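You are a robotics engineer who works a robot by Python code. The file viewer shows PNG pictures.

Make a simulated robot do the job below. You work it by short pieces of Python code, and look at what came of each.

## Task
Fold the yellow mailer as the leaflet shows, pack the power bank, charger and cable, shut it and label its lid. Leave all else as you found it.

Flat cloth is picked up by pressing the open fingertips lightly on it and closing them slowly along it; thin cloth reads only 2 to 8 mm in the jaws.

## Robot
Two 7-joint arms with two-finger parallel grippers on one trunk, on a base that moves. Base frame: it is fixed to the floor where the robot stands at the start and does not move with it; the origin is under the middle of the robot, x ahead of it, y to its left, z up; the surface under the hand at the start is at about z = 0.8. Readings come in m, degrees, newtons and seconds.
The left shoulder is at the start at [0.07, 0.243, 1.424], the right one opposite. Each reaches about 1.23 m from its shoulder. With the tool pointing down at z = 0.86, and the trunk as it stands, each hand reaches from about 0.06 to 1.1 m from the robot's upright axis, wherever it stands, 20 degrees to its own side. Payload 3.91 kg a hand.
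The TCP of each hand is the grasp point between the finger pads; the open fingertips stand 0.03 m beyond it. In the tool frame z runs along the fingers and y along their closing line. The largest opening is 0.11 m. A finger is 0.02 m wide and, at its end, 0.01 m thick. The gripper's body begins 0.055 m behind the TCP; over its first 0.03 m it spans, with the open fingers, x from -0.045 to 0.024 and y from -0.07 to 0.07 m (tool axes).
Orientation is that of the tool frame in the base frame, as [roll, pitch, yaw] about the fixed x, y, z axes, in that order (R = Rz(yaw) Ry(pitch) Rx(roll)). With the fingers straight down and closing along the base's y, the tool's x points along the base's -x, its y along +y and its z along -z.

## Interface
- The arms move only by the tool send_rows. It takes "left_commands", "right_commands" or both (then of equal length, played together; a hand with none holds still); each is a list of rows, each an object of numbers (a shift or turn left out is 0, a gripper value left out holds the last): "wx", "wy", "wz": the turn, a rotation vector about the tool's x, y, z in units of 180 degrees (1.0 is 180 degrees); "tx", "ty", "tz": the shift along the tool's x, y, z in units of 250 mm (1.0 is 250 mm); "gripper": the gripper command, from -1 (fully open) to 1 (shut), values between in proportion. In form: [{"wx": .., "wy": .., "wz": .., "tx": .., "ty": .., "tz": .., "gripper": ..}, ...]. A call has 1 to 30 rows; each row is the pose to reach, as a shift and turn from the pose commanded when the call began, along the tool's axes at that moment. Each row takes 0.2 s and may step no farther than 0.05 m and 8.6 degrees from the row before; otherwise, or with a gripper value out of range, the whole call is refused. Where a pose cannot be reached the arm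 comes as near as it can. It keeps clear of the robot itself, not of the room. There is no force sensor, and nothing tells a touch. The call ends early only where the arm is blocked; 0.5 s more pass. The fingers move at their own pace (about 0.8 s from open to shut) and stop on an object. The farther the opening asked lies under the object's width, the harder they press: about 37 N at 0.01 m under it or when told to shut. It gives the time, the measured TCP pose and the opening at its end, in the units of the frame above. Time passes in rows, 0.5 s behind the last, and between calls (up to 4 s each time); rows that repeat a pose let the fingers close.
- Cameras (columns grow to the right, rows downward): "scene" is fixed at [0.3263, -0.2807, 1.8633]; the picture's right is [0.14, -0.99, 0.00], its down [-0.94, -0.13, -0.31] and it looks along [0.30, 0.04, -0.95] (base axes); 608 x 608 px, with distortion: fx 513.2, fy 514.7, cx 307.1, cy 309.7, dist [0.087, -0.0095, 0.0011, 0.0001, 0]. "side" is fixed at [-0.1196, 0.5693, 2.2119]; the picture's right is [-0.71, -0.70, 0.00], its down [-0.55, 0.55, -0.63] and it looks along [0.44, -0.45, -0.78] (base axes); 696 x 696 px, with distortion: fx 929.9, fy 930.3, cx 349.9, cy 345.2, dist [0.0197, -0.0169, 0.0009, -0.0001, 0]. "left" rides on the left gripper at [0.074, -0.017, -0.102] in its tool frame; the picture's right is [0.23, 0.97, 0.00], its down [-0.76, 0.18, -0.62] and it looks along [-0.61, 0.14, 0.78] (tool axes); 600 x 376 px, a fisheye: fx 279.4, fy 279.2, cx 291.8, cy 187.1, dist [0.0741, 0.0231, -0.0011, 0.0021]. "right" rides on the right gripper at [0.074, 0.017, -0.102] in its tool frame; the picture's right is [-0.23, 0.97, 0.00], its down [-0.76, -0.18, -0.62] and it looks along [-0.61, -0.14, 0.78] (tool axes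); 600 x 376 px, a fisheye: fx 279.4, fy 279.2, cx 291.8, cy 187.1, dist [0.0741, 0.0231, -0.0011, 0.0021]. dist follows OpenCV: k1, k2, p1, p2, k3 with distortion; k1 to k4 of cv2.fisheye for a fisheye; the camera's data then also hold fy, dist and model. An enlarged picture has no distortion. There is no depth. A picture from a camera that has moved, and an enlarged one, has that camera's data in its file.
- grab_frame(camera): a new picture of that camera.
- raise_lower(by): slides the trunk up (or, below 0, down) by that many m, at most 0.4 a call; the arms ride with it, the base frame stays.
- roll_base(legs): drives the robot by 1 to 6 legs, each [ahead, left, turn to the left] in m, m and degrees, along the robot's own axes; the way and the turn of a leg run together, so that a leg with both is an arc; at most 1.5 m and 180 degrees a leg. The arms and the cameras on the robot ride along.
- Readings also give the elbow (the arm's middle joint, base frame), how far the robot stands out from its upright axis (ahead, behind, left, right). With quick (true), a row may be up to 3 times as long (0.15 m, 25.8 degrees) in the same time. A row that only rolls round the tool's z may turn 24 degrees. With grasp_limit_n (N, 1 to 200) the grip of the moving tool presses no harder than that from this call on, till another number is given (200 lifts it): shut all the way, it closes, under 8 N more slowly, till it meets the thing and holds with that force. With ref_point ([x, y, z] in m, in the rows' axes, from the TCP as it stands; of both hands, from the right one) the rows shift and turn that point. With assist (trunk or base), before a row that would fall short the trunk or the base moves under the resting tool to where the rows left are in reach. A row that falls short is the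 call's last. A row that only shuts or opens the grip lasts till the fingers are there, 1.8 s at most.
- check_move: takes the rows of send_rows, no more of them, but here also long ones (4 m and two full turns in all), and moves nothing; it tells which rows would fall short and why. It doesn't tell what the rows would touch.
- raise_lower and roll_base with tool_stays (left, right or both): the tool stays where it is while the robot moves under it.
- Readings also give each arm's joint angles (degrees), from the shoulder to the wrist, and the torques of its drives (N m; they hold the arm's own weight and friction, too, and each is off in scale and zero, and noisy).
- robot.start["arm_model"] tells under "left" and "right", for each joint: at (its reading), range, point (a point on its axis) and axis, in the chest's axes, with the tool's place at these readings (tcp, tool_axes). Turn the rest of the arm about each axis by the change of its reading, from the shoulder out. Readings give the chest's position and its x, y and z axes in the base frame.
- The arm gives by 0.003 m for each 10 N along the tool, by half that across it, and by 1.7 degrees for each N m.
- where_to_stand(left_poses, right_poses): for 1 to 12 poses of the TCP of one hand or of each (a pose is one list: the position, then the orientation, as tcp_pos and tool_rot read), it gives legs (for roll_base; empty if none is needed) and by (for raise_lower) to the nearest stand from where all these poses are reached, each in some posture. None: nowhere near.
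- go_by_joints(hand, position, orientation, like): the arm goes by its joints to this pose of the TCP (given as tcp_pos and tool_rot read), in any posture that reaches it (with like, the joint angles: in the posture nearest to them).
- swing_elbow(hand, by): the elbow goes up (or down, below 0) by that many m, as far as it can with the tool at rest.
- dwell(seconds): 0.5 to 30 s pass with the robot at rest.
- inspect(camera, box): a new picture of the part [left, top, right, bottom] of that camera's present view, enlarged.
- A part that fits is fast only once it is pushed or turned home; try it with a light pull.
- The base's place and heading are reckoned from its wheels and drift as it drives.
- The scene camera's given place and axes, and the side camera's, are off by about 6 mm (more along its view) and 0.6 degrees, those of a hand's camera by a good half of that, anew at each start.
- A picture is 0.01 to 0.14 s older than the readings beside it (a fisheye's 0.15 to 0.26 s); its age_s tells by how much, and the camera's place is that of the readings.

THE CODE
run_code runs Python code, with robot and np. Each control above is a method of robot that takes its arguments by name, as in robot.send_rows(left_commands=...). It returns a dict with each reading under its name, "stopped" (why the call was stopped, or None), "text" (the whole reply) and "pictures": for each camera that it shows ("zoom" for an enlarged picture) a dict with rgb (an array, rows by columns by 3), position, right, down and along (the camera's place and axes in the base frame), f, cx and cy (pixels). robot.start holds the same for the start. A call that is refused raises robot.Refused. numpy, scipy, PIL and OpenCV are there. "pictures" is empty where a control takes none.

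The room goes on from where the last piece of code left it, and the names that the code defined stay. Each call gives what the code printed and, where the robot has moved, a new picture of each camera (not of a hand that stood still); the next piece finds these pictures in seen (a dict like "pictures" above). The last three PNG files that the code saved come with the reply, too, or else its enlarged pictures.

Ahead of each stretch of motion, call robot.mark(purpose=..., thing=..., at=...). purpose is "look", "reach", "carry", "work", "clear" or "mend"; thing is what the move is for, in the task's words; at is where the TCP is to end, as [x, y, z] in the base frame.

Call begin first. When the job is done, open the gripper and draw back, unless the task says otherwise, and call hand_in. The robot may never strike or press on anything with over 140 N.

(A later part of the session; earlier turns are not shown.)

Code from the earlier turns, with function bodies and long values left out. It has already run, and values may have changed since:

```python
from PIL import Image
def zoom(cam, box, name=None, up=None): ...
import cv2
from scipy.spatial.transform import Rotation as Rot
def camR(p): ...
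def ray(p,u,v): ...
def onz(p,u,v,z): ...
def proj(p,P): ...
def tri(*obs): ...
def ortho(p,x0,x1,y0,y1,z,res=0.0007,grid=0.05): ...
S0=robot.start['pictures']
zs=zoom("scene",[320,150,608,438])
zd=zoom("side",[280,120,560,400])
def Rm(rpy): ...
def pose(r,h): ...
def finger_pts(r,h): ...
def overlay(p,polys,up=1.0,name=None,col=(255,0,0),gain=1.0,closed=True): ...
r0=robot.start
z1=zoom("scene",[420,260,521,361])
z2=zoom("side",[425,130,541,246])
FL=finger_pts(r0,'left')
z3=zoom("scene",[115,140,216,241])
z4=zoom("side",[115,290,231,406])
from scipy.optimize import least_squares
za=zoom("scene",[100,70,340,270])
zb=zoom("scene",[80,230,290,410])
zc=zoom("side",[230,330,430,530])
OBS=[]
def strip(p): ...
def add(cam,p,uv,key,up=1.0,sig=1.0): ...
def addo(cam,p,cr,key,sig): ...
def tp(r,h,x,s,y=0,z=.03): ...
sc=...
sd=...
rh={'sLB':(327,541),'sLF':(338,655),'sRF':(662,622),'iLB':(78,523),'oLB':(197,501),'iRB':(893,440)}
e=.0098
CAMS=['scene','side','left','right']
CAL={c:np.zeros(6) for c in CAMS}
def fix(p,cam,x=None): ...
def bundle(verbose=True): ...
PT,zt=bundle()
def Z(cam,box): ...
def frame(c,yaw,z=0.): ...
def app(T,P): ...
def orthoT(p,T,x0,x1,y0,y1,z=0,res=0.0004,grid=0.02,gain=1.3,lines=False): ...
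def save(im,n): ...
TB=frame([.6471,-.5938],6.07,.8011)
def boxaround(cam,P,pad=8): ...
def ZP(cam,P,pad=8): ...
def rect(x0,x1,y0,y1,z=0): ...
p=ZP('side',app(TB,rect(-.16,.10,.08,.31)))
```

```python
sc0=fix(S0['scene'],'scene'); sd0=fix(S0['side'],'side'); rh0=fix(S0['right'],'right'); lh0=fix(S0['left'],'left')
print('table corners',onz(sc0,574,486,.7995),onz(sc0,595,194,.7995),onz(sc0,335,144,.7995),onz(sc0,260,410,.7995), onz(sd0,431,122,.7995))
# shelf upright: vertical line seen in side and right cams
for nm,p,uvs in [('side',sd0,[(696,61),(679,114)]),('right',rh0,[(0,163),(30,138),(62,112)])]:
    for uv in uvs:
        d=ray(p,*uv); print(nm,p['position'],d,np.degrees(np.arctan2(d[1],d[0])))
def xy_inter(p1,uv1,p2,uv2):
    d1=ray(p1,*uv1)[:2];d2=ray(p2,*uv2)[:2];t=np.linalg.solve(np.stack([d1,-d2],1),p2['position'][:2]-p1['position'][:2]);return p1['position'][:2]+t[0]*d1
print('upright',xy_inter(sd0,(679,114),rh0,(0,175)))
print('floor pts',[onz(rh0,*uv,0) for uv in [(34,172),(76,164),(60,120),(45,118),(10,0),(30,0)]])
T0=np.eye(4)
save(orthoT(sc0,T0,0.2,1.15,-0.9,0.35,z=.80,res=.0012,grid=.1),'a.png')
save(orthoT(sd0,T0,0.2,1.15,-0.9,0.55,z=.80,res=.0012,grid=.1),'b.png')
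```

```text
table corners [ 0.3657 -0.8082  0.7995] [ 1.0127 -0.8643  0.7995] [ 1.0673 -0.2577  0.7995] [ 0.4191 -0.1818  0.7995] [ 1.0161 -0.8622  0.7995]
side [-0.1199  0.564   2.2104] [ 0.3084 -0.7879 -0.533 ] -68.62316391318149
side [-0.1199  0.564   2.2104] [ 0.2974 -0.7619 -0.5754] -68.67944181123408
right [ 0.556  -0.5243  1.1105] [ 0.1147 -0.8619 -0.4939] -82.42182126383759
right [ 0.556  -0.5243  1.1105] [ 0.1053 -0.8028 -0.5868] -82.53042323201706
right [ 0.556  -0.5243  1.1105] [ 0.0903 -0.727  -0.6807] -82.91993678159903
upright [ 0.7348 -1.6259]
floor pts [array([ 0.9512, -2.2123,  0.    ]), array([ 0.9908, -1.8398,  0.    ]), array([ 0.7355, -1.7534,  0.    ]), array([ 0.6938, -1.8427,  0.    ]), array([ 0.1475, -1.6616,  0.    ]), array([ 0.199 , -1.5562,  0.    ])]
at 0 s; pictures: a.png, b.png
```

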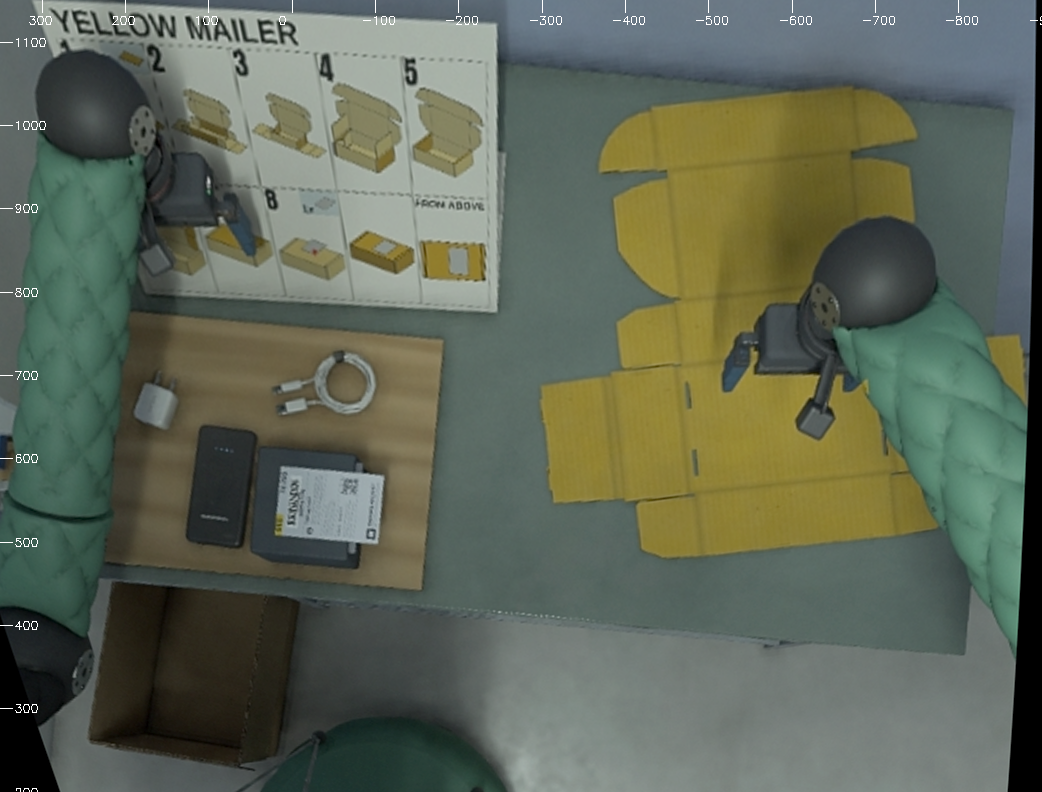

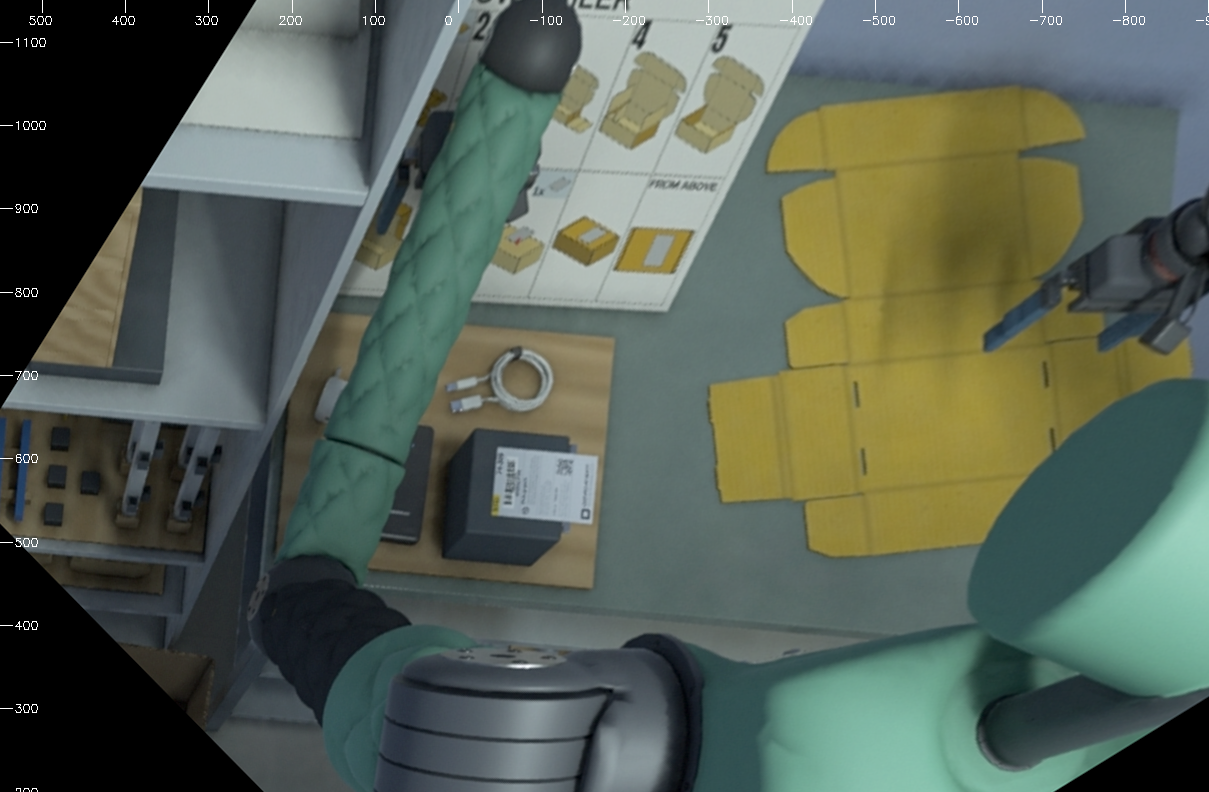

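```python
AM=robot.start['arm_model']
LAST=dict(robot.start)
def chestT(r=None):
    r=r or LAST; T=np.eye(4); R=np.array(r['chest axes'],float).T; U,_,Vt=np.linalg.svd(R); T[:3,:3]=U@Vt; T[:3,3]=r['chest position']; return T
def fk(h,q,C=None,full=False):
    m=AM[h]; C=chestT() if C is None else C; T=C.copy(); pts=[];axs=[]
    for i in range(7):
        a=np.array(m['axis'][i]);a=a/np.linalg.norm(a);p=np.array(m['point'][i])
        pts.append(T[:3,:3]@p+T[:3,3]);axs.append(T[:3,:3]@a)
        R=Rot.from_rotvec(a*np.radians(q[i]-m['at'][i])).as_matrix();J=np.eye(4);J[:3,:3]=R;J[:3,3]=p-R@p;T=T@J
    M=np.eye(4);R=np.array(m['tool_axes']).T;U,_,Vt=np.linalg.svd(R);M[:3,:3]=U@Vt;M[:3,3]=m['tcp'];T=T@M
    return (T,np.array(pts),np.array(axs)) if full else T
for h in ('left','right'):
    T,pts,_=fk(h,LAST[h+'_joint angles'],full=True); print(T[:3,3],Rot.from_matrix(T[:3,:3]).as_euler('xyz',degrees=True),pts[3],pts[5])
def ik(h,Tg,q0,C=None,it=60,marg=4,null=0.0):
    q=np.array(q0,float);rg=np.array(AM[h]['range']);lo=rg[:,0]+marg;hi=rg[:,1]-marg
    for k in range(it):
        T,pts,axs=fk(h,q,C,True)
        e=np.concatenate([Tg[:3,3]-T[:3,3],.3*Rot.from_matrix(Tg[:3,:3]@T[:3,:3].T).as_rotvec()])
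        if np.linalg.norm(e)<1e-4 and (null==0 or k>6): break
        J=np.concatenate([np.cross(axs,T[:3,3]-pts),.3*axs],1).T
        free=np.ones(7,bool)
        for _ in range(3):
            Jf=J*free; Ji=Jf.T@np.linalg.inv(Jf@Jf.T+1e-4*np.eye(6)); dq=np.degrees(Ji@e)
            if null and k<=5:
                u=(q-rg.mean(1))/(rg[:,1]-rg[:,0])*2; dq+=(np.eye(7)-Ji@Jf)@(-null*u**3*free)
            bad=((q<=lo)&(dq<0))|((q>=hi)&(dq>0))
            if not (bad&free).any(): break
            free&=~bad
        dq*=min(1,20/max(np.abs(dq).max(),1e-9)); q=np.clip(q+dq,lo,hi)
    return q,np.linalg.norm(e)
def TT(p,R):
    T=np.eye(4);T[:3,:3]=R;T[:3,3]=p;return T
RD=Rm([180,0,180])
def Rz(a): return Rm([0,0,a])
def Rx(a): return Rm([a,0,0])
def Ry(a): return Rm([0,a,0])
C1=chestT(); C1[:3,3]+=[0.03,-.55,0]
for h,seed in [('left',[20,60,-30,110,69,-87,29]),('left',LAST['left_joint angles']),('right',LAST['right_joint angles']),('right',[18.8,70,-30,110,69,-87,29])]:
    for P in ([.55,-.6,.83],[.98,-.5,.83],[.7,-.58,1.12]):
        for yaw in (-84,6,96,186):
            q,e=ik(h,TT(P,Rz(yaw)@RD),seed,C1,it=150)
            print(h,P,yaw,np.round(q),round(e,4),fk(h,q,C1,True)[1][3])
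```

```text
[0.786  0.0775 0.9539] [-179.7941    0.3436  179.9644] [0.3463 0.2332 0.9588] [0.7849 0.0782 1.1439]
[ 0.6198 -0.5375  1.0173] [-179.811     0.3048 -179.9403] [ 0.1648 -0.7443  1.2443] [ 0.6188 -0.5368  1.2072]
left [0.55, -0.6, 0.83] -84 [ 32.  23. -72. 108.  38. -96. -11.] 0.0 [ 0.383  -0.1286  0.9986]
left [0.55, -0.6, 0.83] 6 [  23.   19.  -60.  108.   30. -102.   70.] 0.0 [ 0.318  -0.1619  0.9504]
left [0.55, -0.6, 0.83] 96 [  11.   10.  -45.  108.   15. -108.  145.] 0.0 [ 0.224  -0.239   0.9016]
left [0.55, -0.6, 0.83] 186 [ 42.  25. -83. 108.  44. -90. -94.] 0.0 [ 0.44   -0.1126  1.0505]
left [0.98, -0.5, 0.83] -84 [ 56.   8. -63.  45.  52. -80. -51.] 0.0 [ 0.5542 -0.2623  1.1332]
left [0.98, -0.5, 0.83] 6 [ 52.   6. -51.  45.  41. -83.  35.] 0.0 [ 0.5379 -0.2818  1.1071]
left [0.98, -0.5, 0.83] 96 [ 48.   2. -37.  45.  27. -87. 120.] 0.0 [ 0.5193 -0.3141  1.0819]
left [0.98, -0.5, 0.83] 186 [  59.   10.  -72.   45.   60.  -77. -139.] 0.0 [ 0.566  -0.2525  1.1543]
left [0.7, -0.58, 1.12] -84 [  55.   22.  -62.  108.   62. -111.  -11.] 0.0 [ 0.5329 -0.1371  1.1473]
left [0.7, -0.58, 1.12] 6 [  58.   23.  -65.  108.   64. -109.   80.] 0.0 [ 0.54   -0.1286  1.1641]
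left [0.7, -0.58, 1.12] 96 [  55.   22.  -61.  108.   62. -111.  168.] 0.0049 [ 0.5303 -0.1377  1.1428]
left [0.7, -0.58, 1.12] 186 [  60.   24.  -68.  108.   66. -106.  -98.] 0.0 [ 0.5479 -0.1198  1.1848]
left [0.55, -0.6, 0.83] -84 [  14.   13.  -50.  108.   20. -106.  -30.] 0.0 [ 0.2546 -0.2099  0.9145]
left [0.55, -0.6, 0.83] 6 [   4.    3.  -37.  108.    5. -110.   45.] 0.0001 [ 0.1709 -0.3011  0.8874]
left [0.55, -0.6, 0.83] 96 [   0.   -3.  -31.  108.   -2. -110.  126.] 0.0 [ 0.1348 -0.3544  0.8859]
left [0.55, -0.6, 0.83] 186 [  31.   23.  -70.  108.   37.  -97. -102.] 0.0 [ 0.3748 -0.1319  0.9919]
left [0.98, -0.5, 0.83] -84 [ 48.   2. -39.  45.  29. -86. -59.] 0.0 [ 0.5223 -0.3082  1.0856]
left [0.98, -0.5, 0.83] 6 [ 44.  -6. -16.  45.   7. -89.  22.] 0.0 [ 0.4984 -0.3705  1.0633]
left [0.98, -0.5, 0.83] 96 [ 43. -15.   7.  45. -16. -89. 102.] 0.0 [ 0.4851 -0.4417  1.0684]
left [0.98, -0.5, 0.83] 186 [  53.    7.  -57.   45.   46.  -82. -143.] 0.0 [ 0.5449 -0.2725  1.1179]
left [0.7, -0.58, 1.12] -84 [  57.   22.  -63.  108.   63. -110.  -10.] 0.0 [ 0.5366 -0.1326  1.156 ]
left [0.7, -0.58, 1.12] 6 [  56.   22.  -62.  108.   62. -111.   79.] 0.0 [ 0.5335 -0.1363  1.1485]
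left [0.7, -0.58, 1.12] 96 [  55.   22.  -61.  108.   62. -111.  168.] 0.0049 [ 0.5303 -0.1377  1.1428]
left [0.7, -0.58, 1.12] 186 [  57.   23.  -64.  108.   64. -109. -100.] 0.0 [ 0.5393 -0.1295  1.1624]
right [0.55, -0.6, 0.83] -84 [  12.   22.  -45.  113. -155.  104.  -45.] 0.0 [ 0.2281 -0.9726  0.93  ]
right [0.55, -0.6, 0.83] 6 [  21.   29.  -58.  113. -146.   98. -124.] 0.0 [ 0.2958 -1.0292  0.9786]
right [0.55, -0.6, 0.83] 96 [  89.   17. -141.  113. -117.   44. -168.] 0.0 [ 0.6225 -0.9299  1.3893]
right [0.55, -0.6, 0.83] 186 [   8.   18.  -40.  113. -160.  106.   40.] 0.0 [ 0.1992 -0.9406  0.913 ]
right [0.98, -0.5, 0.83] -84 [  52.   -6.  -40.   36. -153.   83.  -68.] 0.0 [ 0.5369 -0.7126  1.1147]
right [0.98, -0.5, 0.83] 6 [  55.   -3.  -54.   36. -140.   80. -155.] 0.0 [ 0.5518 -0.7339  1.1319]
right [0.98, -0.5, 0.83] 96 [  88.    2. -143.   72. -113.   29. -168.] 0.1625 [ 0.6395 -0.7916  1.3783]
right [0.98, -0.5, 0.83] 186 [  50.   -8.  -33.   36. -160.   84.   19.] 0.0 [ 0.5291 -0.6985  1.1078]
right [0.7, -0.58, 1.12] -84 [  54.   27.  -59.  112. -117.  111.  -26.] 0.0 [ 0.5095 -1.0135  1.1478]
right [0.7, -0.58, 1.12] 6 [  55.   28.  -61.  112. -116.  110. -115.] 0.0 [ 0.5133 -1.0189  1.1581]
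right [0.7, -0.58, 1.12] 96 [ 121.   13. -143.  120.  -97.   38. -168.] 0.0808 [ 0.5698 -0.8885  1.6763]
right [0.7, -0.58, 1.12] 186 [  54.   28.  -60.  112. -117.  111.   64.] 0.0 [ 0.5098 -1.014   1.1488]
right [0.55, -0.6, 0.83] -84 [  12.   22.  -45.  113.   25. -104.  135.] 0.0 [ 0.2287 -0.9734  0.9305]
right [0.55, -0.6, 0.83] 6 [ 22.  29. -58. 113.  34. -98.  56.] 0.0 [ 0.2964 -1.0298  0.9792]
right [0.55, -0.6, 0.83] 96 [ 30.  33. -68. 113.  40. -93. -27.] 0.0 [ 0.3457 -1.0571  1.021 ]
right [0.55, -0.6, 0.83] 186 [  -9.  -19.   -7.  114.  -20. -106.  168.] 0.0262 [ 0.0601 -0.6119  0.915 ]
right [0.98, -0.5, 0.83] -84 [ 52.  -6. -40.  36.  28. -83. 112.] 0.0 [ 0.537  -0.7132  1.1147]
right [0.98, -0.5, 0.83] 6 [ 55.  -3. -54.  36.  41. -80.  26.] 0.0 [ 0.5519 -0.7344  1.1319]
right [0.98, -0.5, 0.83] 96 [ 58.  -1. -66.  36.  52. -77. -62.] 0.0 [ 0.5654 -0.7481  1.1514]
right [0.98, -0.5, 0.83] 186 [ 46. -19.  13.  41. -17. -85. 168.] 0.0779 [ 0.492  -0.6239  1.091 ]
right [0.7, -0.58, 1.12] -84 [  54.   28.  -59.  112.   63. -111.  154.] 0.0 [ 0.5095 -1.0137  1.148 ]
right [0.7, -0.58, 1.12] 6 [  55.   28.  -61.  112.   64. -110.   65.] 0.0 [ 0.5129 -1.0186  1.1573]
right [0.7, -0.58, 1.12] 96 [  55.   28.  -60.  112.   64. -110.  -25.] 0.0 [ 0.5115 -1.0167  1.1535]
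right [0.7, -0.58, 1.12] 186 [  13.  -19.  -10.  116.  -23. -111.  168.] 0.1265 [ 0.2528 -0.61    0.9377]
at 0 s; pictures: none, as the robot has not moved
```

```python
from scipy.spatial.transform import Slerp
CMD={}; GR={'left':.11,'right':.11}
def upd(r):
    for k_,v in r.items():
        if k_ not in('pictures',): LAST[k_]=v
    return r
def meas(h): return TT(LAST[h+'_tcp_pos'],Rm(LAST[h+'_tool_rot']))
def sync(*hs):
    for h in hs: CMD[h]=meas(h)
sync('left','right')
def torows(h,poses,T0=None):
    T0=CMD[h] if T0 is None else T0; rows=[]
    for T,w in poses:
        D=np.linalg.inv(T0)@T; rv=Rot.from_matrix(D[:3,:3]).as_rotvec()/np.pi; t=D[:3,3]/.25
        d=dict(wx=rv[0],wy=rv[1],wz=rv[2],tx=t[0],ty=t[1],tz=t[2])
        if w is not None: d['gripper']=float(np.clip(1-2*w/.11,-1,1))
        rows.append({a:float(b) for a,b in d.items()})
    return rows
def state():
    for h in('left','right'):
        M=meas(h);d=M[:3,3]-CMD[h][:3,3]
        print(h,'tcp',M[:3,3],'rpy',LAST[h+'_tool_rot'],'w',LAST[h+'_gripper_width'],'meas-cmd mm',np.round(d*1000,1),'deg',np.round(np.degrees(Rot.from_matrix(M[:3,:3]@CMD[h][:3,:3].T).as_rotvec()),1),'\n   q',LAST[h+'_joint angles'],'elb',LAST[h+'_elbow'])
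print(robot.check_move(right_commands=torows('right',[(TT([.65,-.6,.9],Rz(6)@RD),None)])))
robot.mark(purpose="reach",thing="yellow mailer",at=[0.629,-0.543,1.009])
r=upd(robot.roll_base(legs=[[0,-0.37,0],[0.06,-0.13,0]],tool_stays="right"))
print(r['text'])
```

```text
{'stopped': None, 'text': 'every row is in reach', 'every row is in reach': '', 'pictures': {}}
clock: 11.1
left_tcp_pos: [0.8534, -0.4208, 0.9478]
left_tool_rot: [179.9, -0.2, 179.9]
left_gripper_width: 0.1098
left_joint angles: [27.0, 0.1, -18.3, 90.5, 9.1, -115.6, 20.4]
left_joint torques: [36.15, -11.09, 4.43, 21.59, -0.17, -0.62, -0.06]
left_elbow: [0.405, -0.2644, 0.9577]
right_tcp_pos: [0.6275, -0.5389, 1.0094]
right_tool_rot: [179.9, -0.1, 179.9]
right_gripper_width: 0.1103
right_joint angles: [33.1, 27.3, -53.0, 121.8, -133.3, 114.1, -112.2]
right_joint torques: [20.61, 4.2, 3.17, 13.51, 0.2, 0.8, -0.02]
right_elbow: [0.4156, -0.9562, 1.0209]
trunk travel left (down, up): [-0.87, 0.07]
robot x, y, heading: [0.0568, -0.4906, -0.2]
stands out: [0.857, 0.27, 0.313, 0.558]
chest position: [0.0719, -0.4963, 1.4233]
chest axes: [[1.0, -0.0018, -0.0086], [0.0018, 1.0, 0.001], [0.0086, -0.001, 1.0]]
at 11 s; pictures: scene, right, left, side
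```

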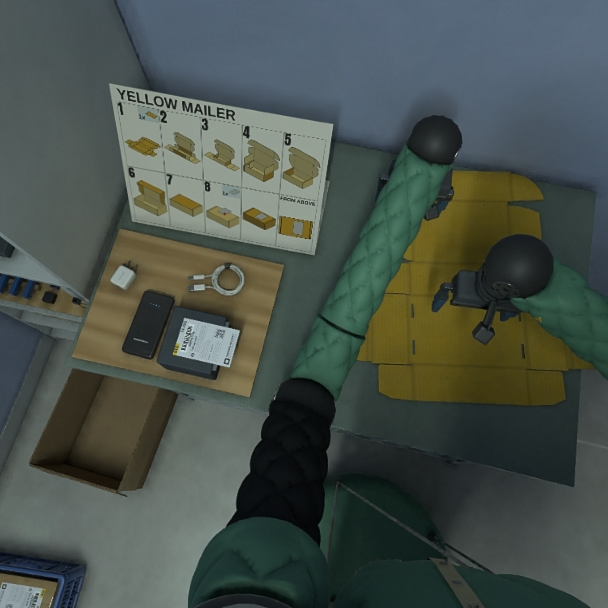

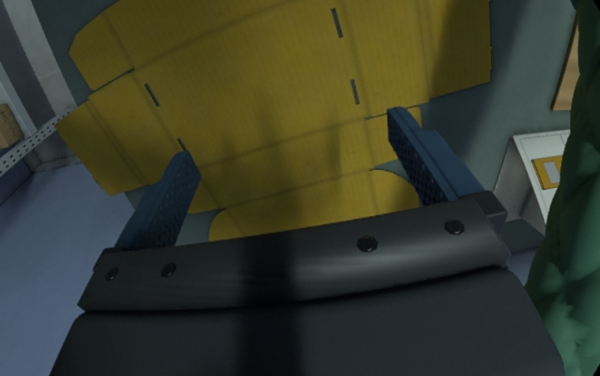

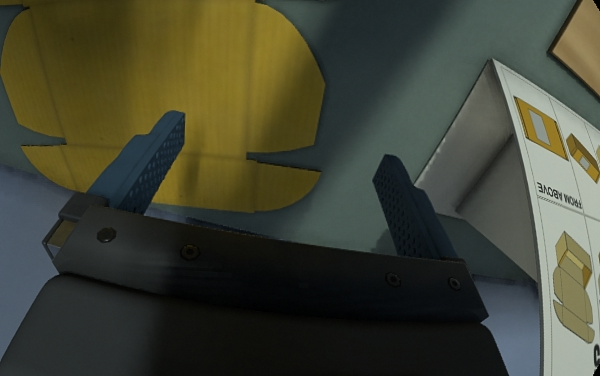

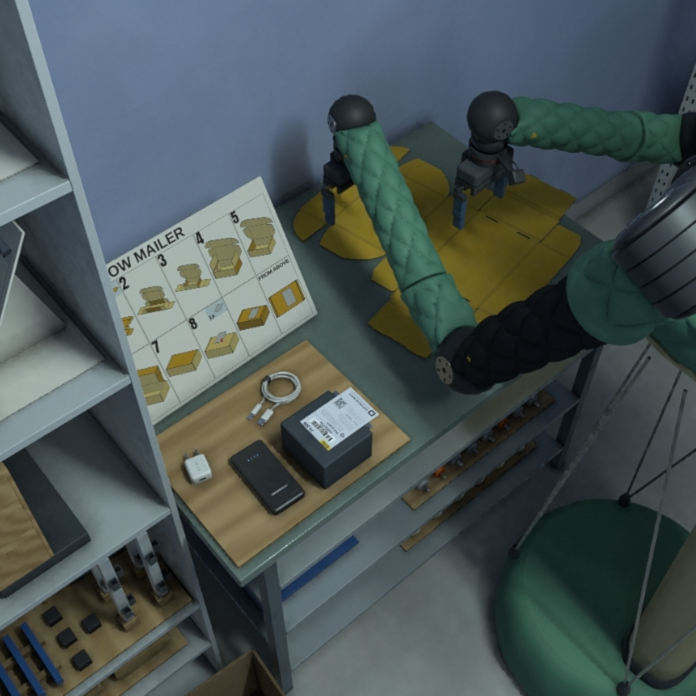

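```python
sync('left','right'); r1=dict(LAST); S1=dict(seen)
zoom("scene",[108,90,208,240],'a.png',1.6)
# flat outline of blank in box frame (mm)
def mir(P): return [(x,-y) for x,y in P]
PAN={'base':[(-76.8,-124.5),(76.8,-124.5),(76.8,124.5),(-76.8,124.5)],
 'front':[(-76.8,-118),(-76.8,118),(-153,118),(-153,-118)],'back':[(76.8,-118),(76.8,118),(154.5,118),(154.5,-118)],
 'lid':[(154.5,-110.5),(154.5,110.5),(310.5,110.5),(310.5,-110.5)],'flap':[(310.5,-121.5),(310.5,121.5),(388.5,121.5),(388.5,-121.5)],
 'outL':[(-78,124.5),(78,124.5),(78,203),(-78,203)],'topL':[(-74,203),(74,203),(74,213),(-74,213)],
 'inL':[(-74,213),(74,213),(71,288.5),(55,288.5),(53,291.5),(27,291.5),(25,288.5),(-25,288.5),(-27,291.5),(-53,291.5),(-55,288.5),(-71,288.5)],
 'efL':[(-79.8,118),(-79.8,186),(-84,190),(-137,190),(-149.5,165),(-152.5,118)],'ebL':[(79.8,118),(79.8,186),(84,190),(137,190),(149.5,165),(152.5,118)],
 'dustL':[(157.5,110.5),(159,122),(164.5,133),(173,144.5),(185.5,156),(201,167.5),(220,178.5),(284.5,178.5),(294.5,156),(300,133),(301.5,110.5)],
 'lockL':[(313.5,121.5),(317.5,192),(329,190.5),(343.5,185.5),(357,177),(369,165),(377.5,151.5),(383,136),(384.5,121.5)]}
for k_ in list(PAN):
    if k_.endswith('L'): PAN[k_[:-1]+'R']=mir(PAN[k_])
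SLOTS=[[(sx*25,sy*112),(sx*56,sy*112),(sx*56,sy*116.5),(sx*25,sy*116.5)] for sx in(1,-1) for sy in(1,-1)]
def P3(P): return np.c_[np.array(P,float)/1000,np.zeros(len(P))]
def dens(P,n=6):
    P=np.array(P); Q=np.roll(P,-1,0); return np.concatenate([a+(b-a)*np.linspace(0,1,n,endpoint=False)[:,None] for a,b in zip(P,Q)])
flat=[dens(app(TB,P3(P))) for P in list(PAN.values())+SLOTS]
overlay(fix(S1['left'],'left'),flat,2.5,'b.png',gain=1.8); overlay(fix(S1['right'],'right'),flat,2.5,'c.png',gain=1.5);
```

```text
at 11 s; pictures: a.png, b.png, c.png
```

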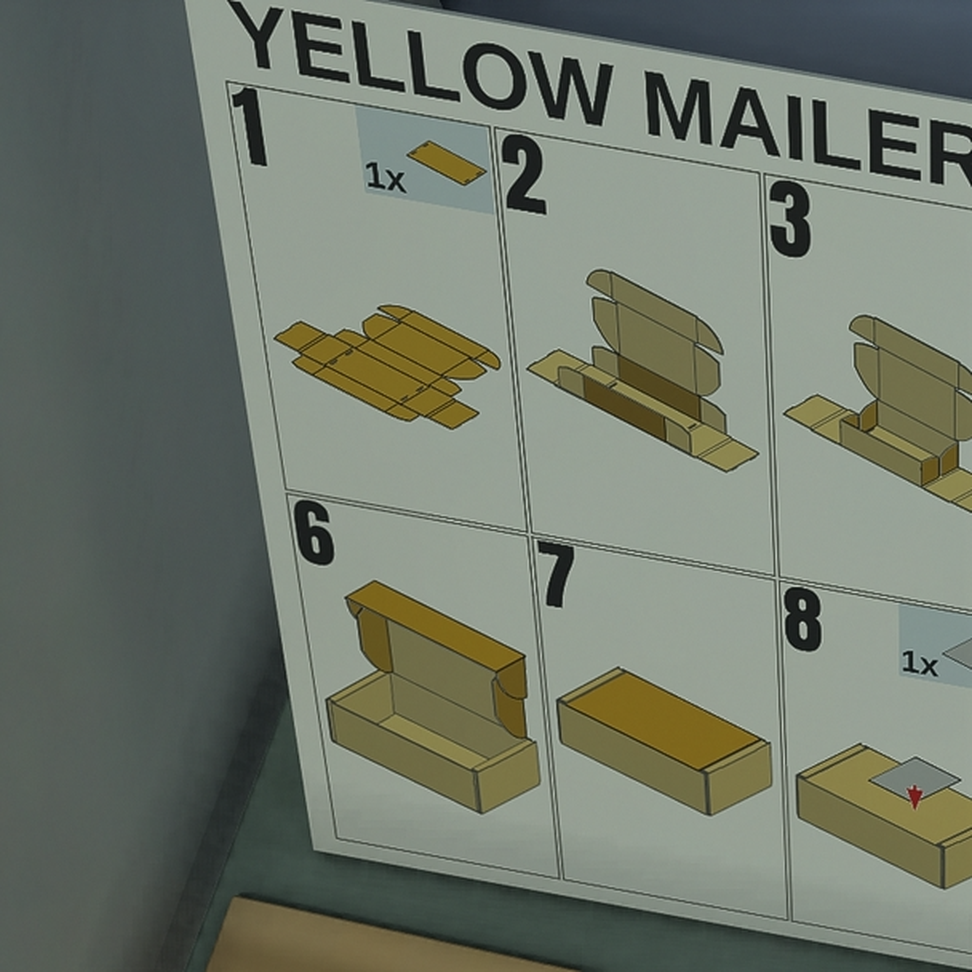

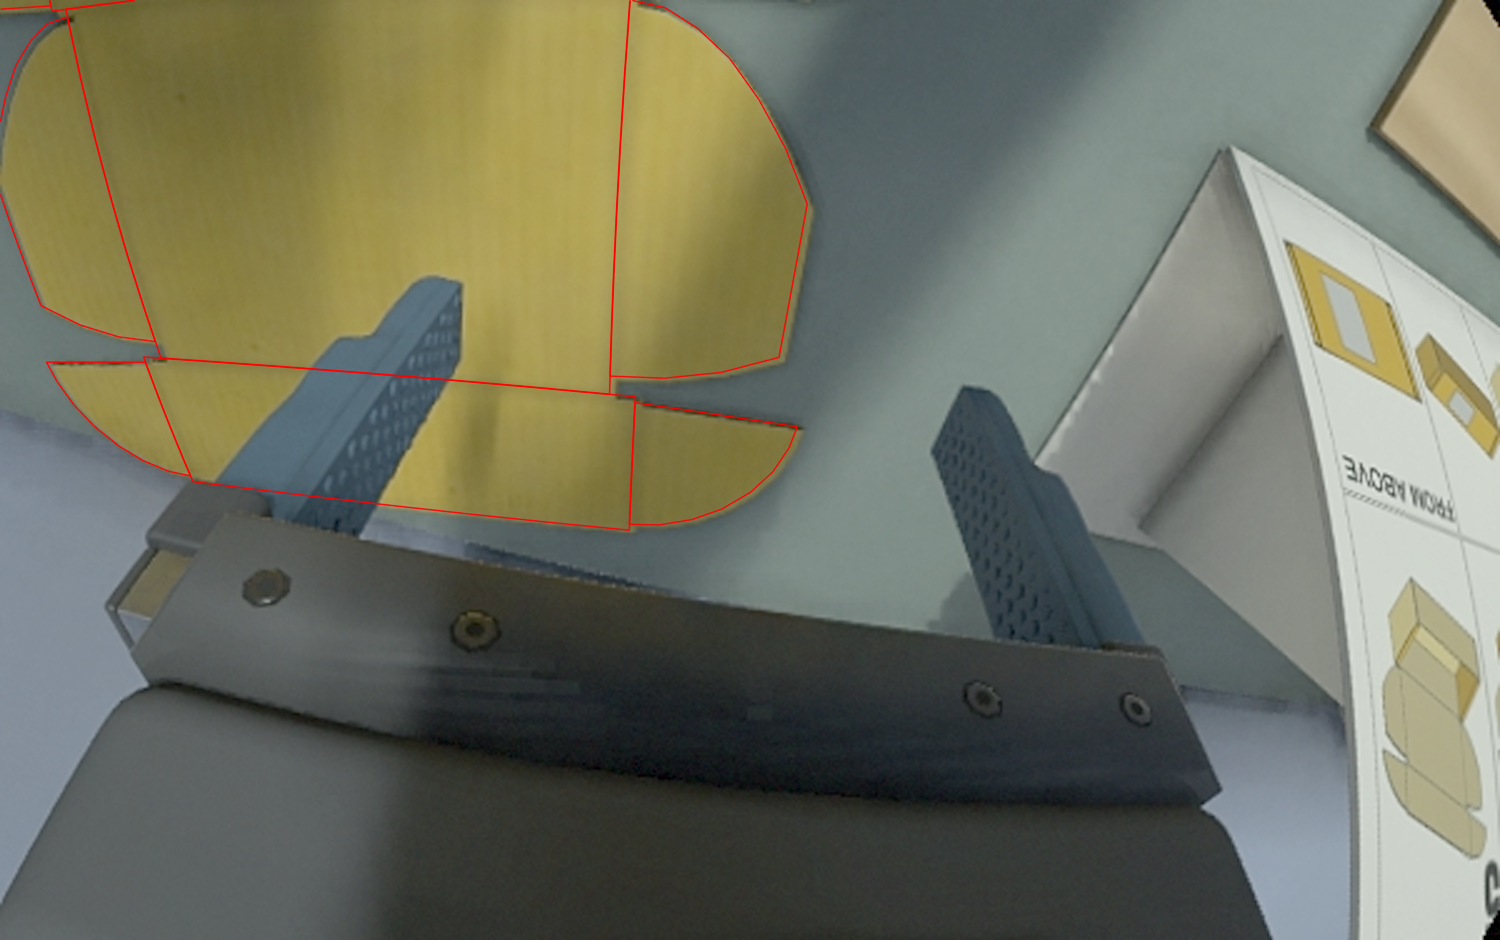

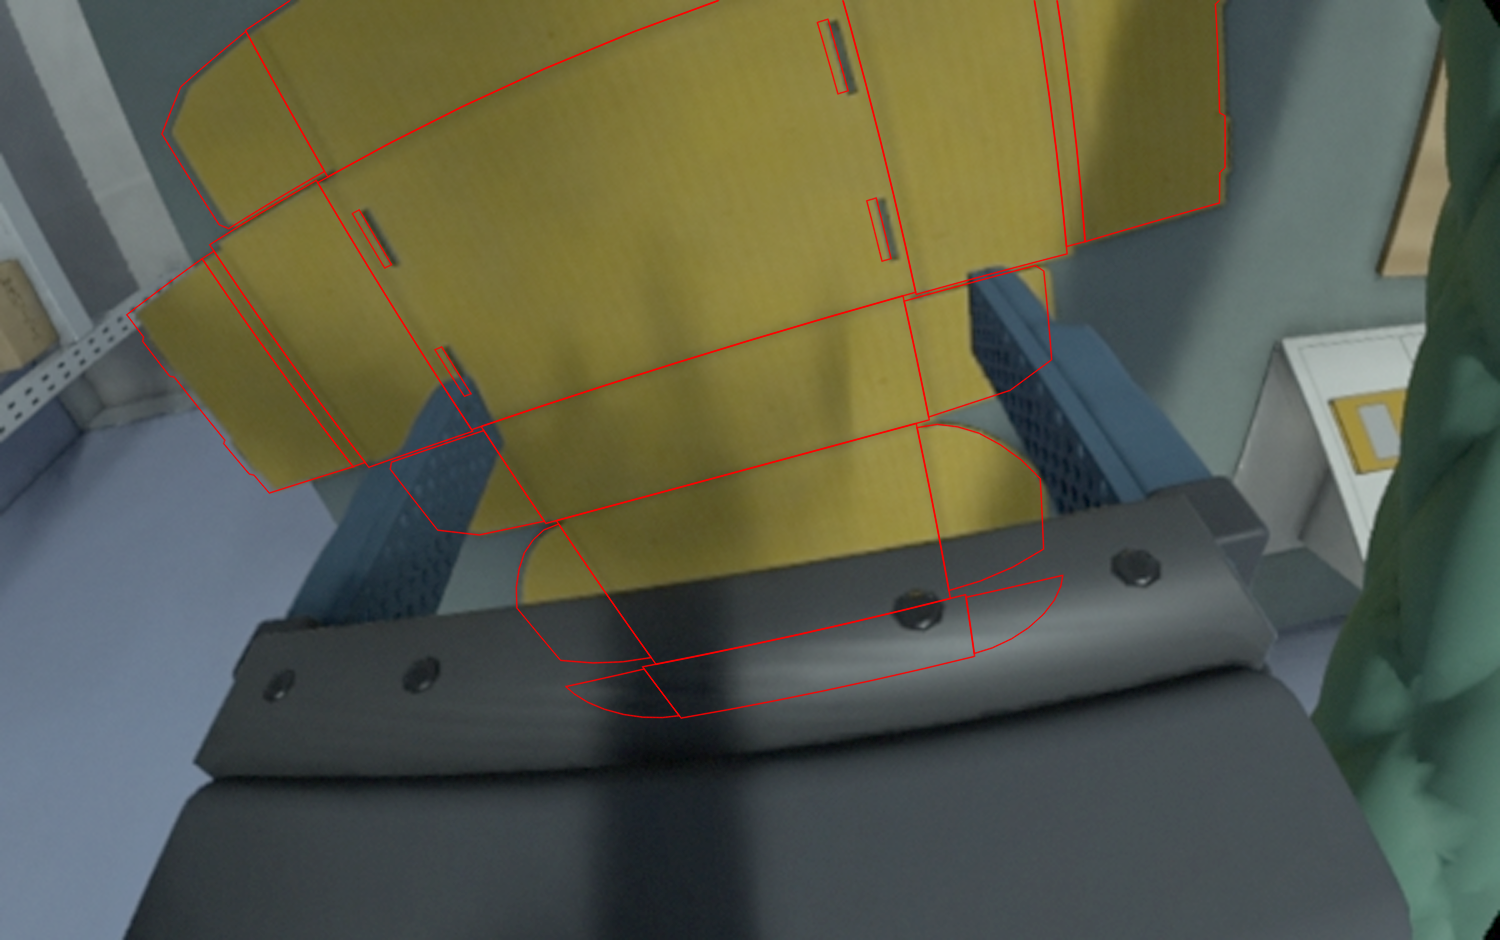

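```python
OBS=[o+(0,) for o in OBS]
def add(cam,p,uv,key,up=1.0,sig=1.0,ep=1):
    OBS.append((cam,strip(p),(uv[0]+.5)/up-.5,(uv[1]+.5)/up-.5,key,sig,ep))
for key,uv in dict(m_sLF=(842,57),m_sLB=(887,229),m_sRF=(378,238),m_iLB=(1226,203),m_oLB=(1075,247),m_iRB=(273,490),lr=(1281,341),bBR=(1379,274)).items(): add('right',S1['right'],uv,key,2.5,.6)
for key,uv in dict(m_dL1=(784,359),m_dL2=(812,206),m_kL=(802,428),m_kR=(48,363),m_dR1=(43,305),lr=(1228,147),bBR=(1372,129)).items(): add('left',S1['left'],uv,key,2.5,.6)
DR=np.zeros(4)  # epoch-1 reported -> true
def DT(d): 
    T=frame([0,0],np.degrees(d[3])); c=np.array([.65,-.55,0]); T[:3,3]=c-T[:3,:3]@c+d[:3]; return T
def mvcam(p,T):
    q=dict(p); q['position']=app(T,p['position'])
    for a in('right','down','along'): q[a]=T[:3,:3]@p[a]
    return q
fix0=fix
def bundle(verbose=True):
    global DR
    keys=sorted({o[4] for o in OBS if isinstance(o[4],str)}); idx={k_:i for i,k_ in enumerate(keys)}; init=[]
    for k_ in keys:
        if k_ in PT: init.append(PT[k_]); continue
        ob=[(fix0(o[1],o[0]),o[2],o[3]) for o in OBS if isinstance(o[4],str) and o[4]==k_]
        init.append(onz(*ob[0],.802) if k_[:2]=='m_' or len(ob)<2 else tri(*ob)[0])
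    def res(x):
        cal={c:x[6*i:6*i+6] for i,c in enumerate(CAMS)}; zt=x[24]; D=DT(x[25:29]); P=x[29:].reshape(-1,3); out=[]
        for cam,p,u,v,key,sig,ep in OBS:
            X=P[idx[key]] if isinstance(key,str) else (app(D,key) if ep else key)
            q=fix0(p,cam,cal[cam])
            if ep and cam in('left','right'): q=mvcam(q,D)
            out+=list((proj(q,X)[0]-[u,v])/sig)
        for c in CAMS:
            s=1 if c in('scene','side') else .55
            out+=list(cal[c][:3]/(np.array([.005,.005,.009])*s))+list(cal[c][3:]/np.radians(.5*s))
        out+=list(x[25:29]/[.01,.01,.0003,.01])
        for k_ in keys:
            if k_[:2]=='m_': out.append((P[idx[k_],2]-zt)/.0005)
        return np.array(out)
    x0=np.concatenate([CAL[c] for c in CAMS]+[[.8015],DR]+init)
    s=least_squares(res,x0,loss='soft_l1',f_scale=2,x_scale=.005)
    for i,c in enumerate(CAMS): CAL[c]=s.x[6*i:6*i+6]
    DR=s.x[25:29]; cov=np.linalg.inv(s.jac.T@s.jac)
    PT.update({k_:s.x[29:].reshape(-1,3)[i] for k_,i in idx.items()})
    if verbose:
        for c in CAMS: print(c,CAL[c][:3]*1000,np.degrees(CAL[c][3:]))
        rr=res(s.x)[:2*len(OBS)].reshape(-1,2); print('zt',s.x[24],np.sqrt(cov[24,24]),'rms',np.sqrt((rr**2).mean()),'drift',DR[:3]*1000,np.degrees(DR[3]))
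        for o,q in zip(OBS,rr):
            if np.abs(q).max()>2: print(o[0],o[4],q)
    return s.x[24]
def fix(p,cam):
    q=fix0(p,cam)
    return mvcam(q,np.linalg.inv(DT(DR))) if cam in('scene','side') else q
zt=bundle()
MOD=dict(sLB=(40.5,114.2),sLF=(-40.5,114.2),sRB=(40.5,-114.2),sRF=(-40.5,-114.2),iLB=(71,288.5),iLF=(-71,288.5),iRB=(71,-288.5),oLB=(78,203),oLF=(-78,203),kL=(317.5,192),kR=(317.5,-192),dL1=(284.5,178.5),dR1=(284.5,-178.5),dL2=(220,178.5),eF1=(-137,190),eB1=(137,190))
def fitTB():
    A=P3(list(MOD.values())); B=app(np.linalg.inv(DT(DR)),[PT['m_'+k_] for k_ in MOD])
    s=least_squares(lambda x:(app(frame(x[:2],x[2]),A)-B)[:,:2].ravel(),[.647,-.59,6]); print(s.x,np.abs(s.fun).max()); return frame(s.x[:2],s.x[2],zt)
TB=fitTB()
FL=finger_pts(r1,'left');F=finger_pts(r1,'right')
z5=ZP('side',FL,25); overlay(z5,[FL[:4],FL[4:]],1.3,'a.png',gain=1.6)
z6=ZP('scene',F,15); overlay(z6,[F[:4],F[4:]],1.3,'b.png',gain=1.6)
z7=ZP('scene',FL,25); overlay(z7,[FL[:4],FL[4:]],1.3,'c.png',gain=1.6);
```

```text
scene [  0.1156   5.4387 -12.6789] [-0.8421  0.5565 -0.2395]
side [ 2.9563 -0.9092  3.1118] [-0.2475  0.0741  0.1306]
left [ 1.9359 -0.3369  0.7708] [-0.0527  0.1724 -0.0574]
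right [1.1222 1.3808 1.5476] [-0.1375  0.3047  0.0029]
zt 0.8009315216767463 0.0007271329569683298 rms 0.5053620110696122 drift [-0.204  -3.7316 -0.0429] 0.07008983308493555
scene [0.7844 0.0182 0.9181] [-2.6675 -0.3022]
right m_oLB [-0.9363  2.7954]
[ 0.6472 -0.5903  5.9713] 0.0010161826594456969
at 11 s; pictures: a.png, b.png, c.png
```

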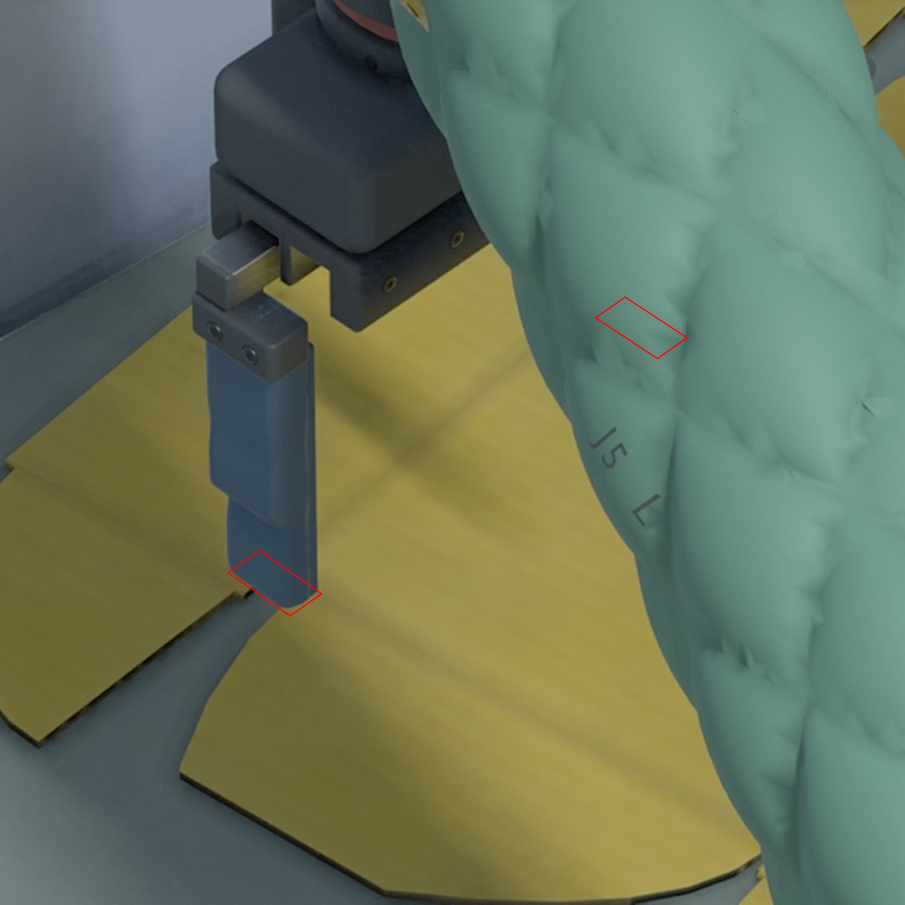

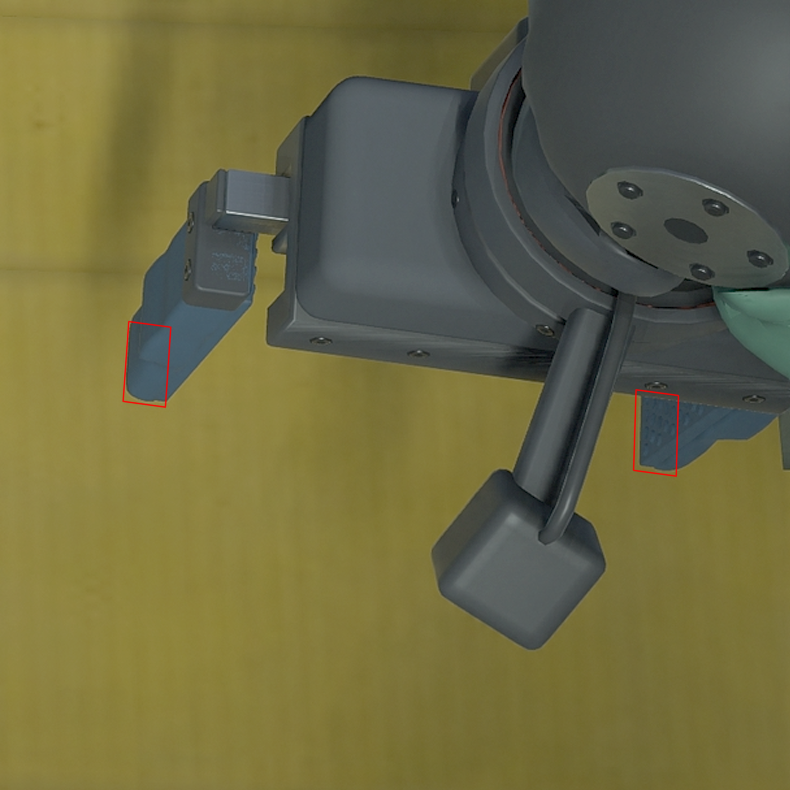

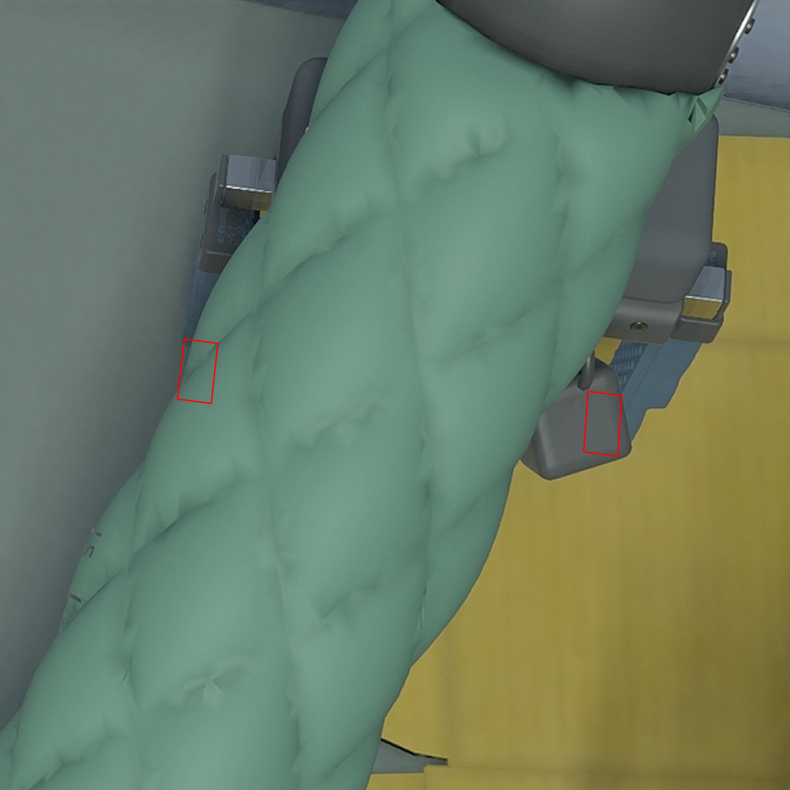

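```python
def hand_boxes(h,w):
    B=[]
    def bx(x0,x1,y0,y1,z0,z1,n,R=np.eye(3),c=None):
        c=np.array([(x0+x1)/2,(y0+y1)/2,(z0+z1)/2]) if c is None else c
        B.append((n,TT(c,R),np.abs([x1-x0,y1-y0,z1-z0])/2))
    for s in(1,-1):
        bx(-.01,.01,s*w/2,s*(w/2+.010),.008,.03,'tip%+d'%s); bx(-.01,.01,s*w/2,s*(w/2+.015),-.04,.008,'fin%+d'%s); bx(-.012,.012,s*w/2,s*(w/2+.016),-.066,-.04,'car%+d'%s)
    bx(-.024,.024,-.052,.052,-.105,-.055,'body'); bx(-.045,-.024,-.025,.025,-.125,-.07,'back'); bx(-.04,.04,-.04,.04,-.15,-.105,'neck'); bx(-.047,.047,-.047,.047,-.24,-.15,'ball')
    s=1 if h=='right' else -1
    Rc=np.array([[-.23*s,.97,0],[-.76,-.18*s,-.62],[-.61,-.14*s,.78]]).T;U,_,Vt=np.linalg.svd(Rc);Rc=U@Vt
    bx(-.014,.014,-.014,.014,-.014,.014,'cam',Rc,np.array([.074,.017*s,-.102])-Rc[:,2]*.012)
    return B
def box_edges(T,hs):
    c=np.array([[x,y,z] for x in(-1,1) for y in(-1,1) for z in(-1,1)])*hs; P=app(T,c)
    return [P[[0,1,3,2]],P[[4,5,7,6]],P[[0,1,5,4]],P[[2,3,7,6]]]
def hand_polys(h,T,w): return [e for n,B,hs in hand_boxes(h,w) for e in box_edges(T@B,hs)]
def interp(A,B,s):
    return TT(A[:3,3]*(1-s)+B[:3,3]*s, Rot.from_rotvec(s*Rot.from_matrix(B[:3,:3]@A[:3,:3].T).as_rotvec()).as_matrix()@A[:3,:3])
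def dist(A,B): return np.linalg.norm(A[:3,3]-B[:3,3]), np.degrees(np.linalg.norm(Rot.from_matrix(B[:3,:3]@A[:3,:3].T).as_rotvec()))
def path(keys,v=.04,wv=7.5,blend=.35,n=None,ramp=2.0):
    "keys: [(T,w)], first is the start; corners rounded; returns rows after the start"
    D=[keys[0]]
    def mix(a,b,s): return (interp(a[0],b[0],s), a[1]*(1-s)+b[1]*s)
    prev=keys[0]
    for i in range(1,len(keys)):
        k=keys[i]
        if i<len(keys)-1 and blend>0:
            a=mix(k,keys[i-1],blend);b=mix(k,keys[i+1],blend)
            D+=[mix(prev,a,s) for s in np.linspace(0,1,5)[1:]]
            D+=[mix(mix(a,k,s),mix(k,b,s),s) for s in np.linspace(0,1,9)[1:]]; prev=b
        else:
            D+=[mix(prev,k,s) for s in np.linspace(0,1,3)[1:]]; prev=k
    L=np.concatenate([[0],np.cumsum([max(d[0]/v,d[1]/wv,1e-6) for d in (dist(a[0],b[0]) for a,b in zip(D[:-1],D[1:]))])])
    N=n or max(2,int(np.ceil(L[-1]+ramp)))
    t=np.arange(N)+.5; vel=np.minimum(1,np.minimum(t,N-t)/max(ramp,1e-6)); s=np.cumsum(vel)/vel.sum()*L[-1]
    out=[]
    for x in s:
        j=min(np.searchsorted(L,x),len(L)-1); j=max(j,1); out.append(mix(D[j-1],D[j],np.clip((x-L[j-1])/(L[j]-L[j-1]),0,1)))
    return out
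def cur(h): return (CMD[h].copy(),GR[h])
def pad(a,n): return a+[a[-1]]*(n-len(a))
def check(left=None,right=None):
    n=max(len(left or []),len(right or [])); kw={}
    idx=np.unique(np.round(np.linspace(0,n-1,min(n,30))).astype(int))
    for h,a in(('left',left),('right',right)):
        if a: a=pad(a,n); kw[h+'_commands']=torows(h,[a[i] for i in idx])
    t=robot.check_move(**kw)['text']; print('check:',t); return t
def go(left=None,right=None,show=True,**kw):
    n=max(len(left or []),len(right or [])); A={h:pad(a,n) for h,a in(('left',left),('right',right)) if a}
    nch=int(np.ceil(n/30)); cuts=np.round(np.linspace(0,n,nch+1)).astype(int)
    for i0,i1 in zip(cuts[:-1],cuts[1:]):
        r=robot.send_rows(**{h+'_commands':torows(h,a[i0:i1]) for h,a in A.items()},**kw); upd(r)
        if r['stopped'] or 'short' in r['text']:
            print('STOPPED',r['stopped'],r['text']); state(); raise RuntimeError('stopped')
        for h,a in A.items():
            CMD[h]=a[i1-1][0].copy()
            if a[i1-1][1] is not None: GR[h]=a[i1-1][1]
    if show: state()
    return r
def B(p,R,tip=(0,0,.03)):
    "tool pose with tool point tip (m) at box-frame point p (mm); R in box frame"
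    Rw=TB[:3,:3]@R; return TT(app(TB,np.array(p,float)/1000)-Rw@np.array(tip),Rw)
def inB(P): return app(np.linalg.inv(TB),P)*1000
z8=ZP('side',np.concatenate(hand_polys('right',meas('right'),.11)),8); overlay(z8,hand_polys('right',meas('right'),.11),1.4,'a.png',gain=1.6)
z9=ZP('scene',np.concatenate(hand_polys('right',meas('right'),.11)),8); overlay(z9,hand_polys('right',meas('right'),.11),1.4,'b.png',gain=1.6)
sc1=fix(S1['scene'],'scene'); sd1=fix(S1['side'],'side')
print('left shelf corner',xy_inter(sc1,(45,270),sd1,(150,430)), xy_inter(sc1,(45,270),sd1,(100,250)))
```

```text
left shelf corner [0.6065 0.2438] [0.6041 0.2395]
at 11 s; pictures: a.png, b.png
```

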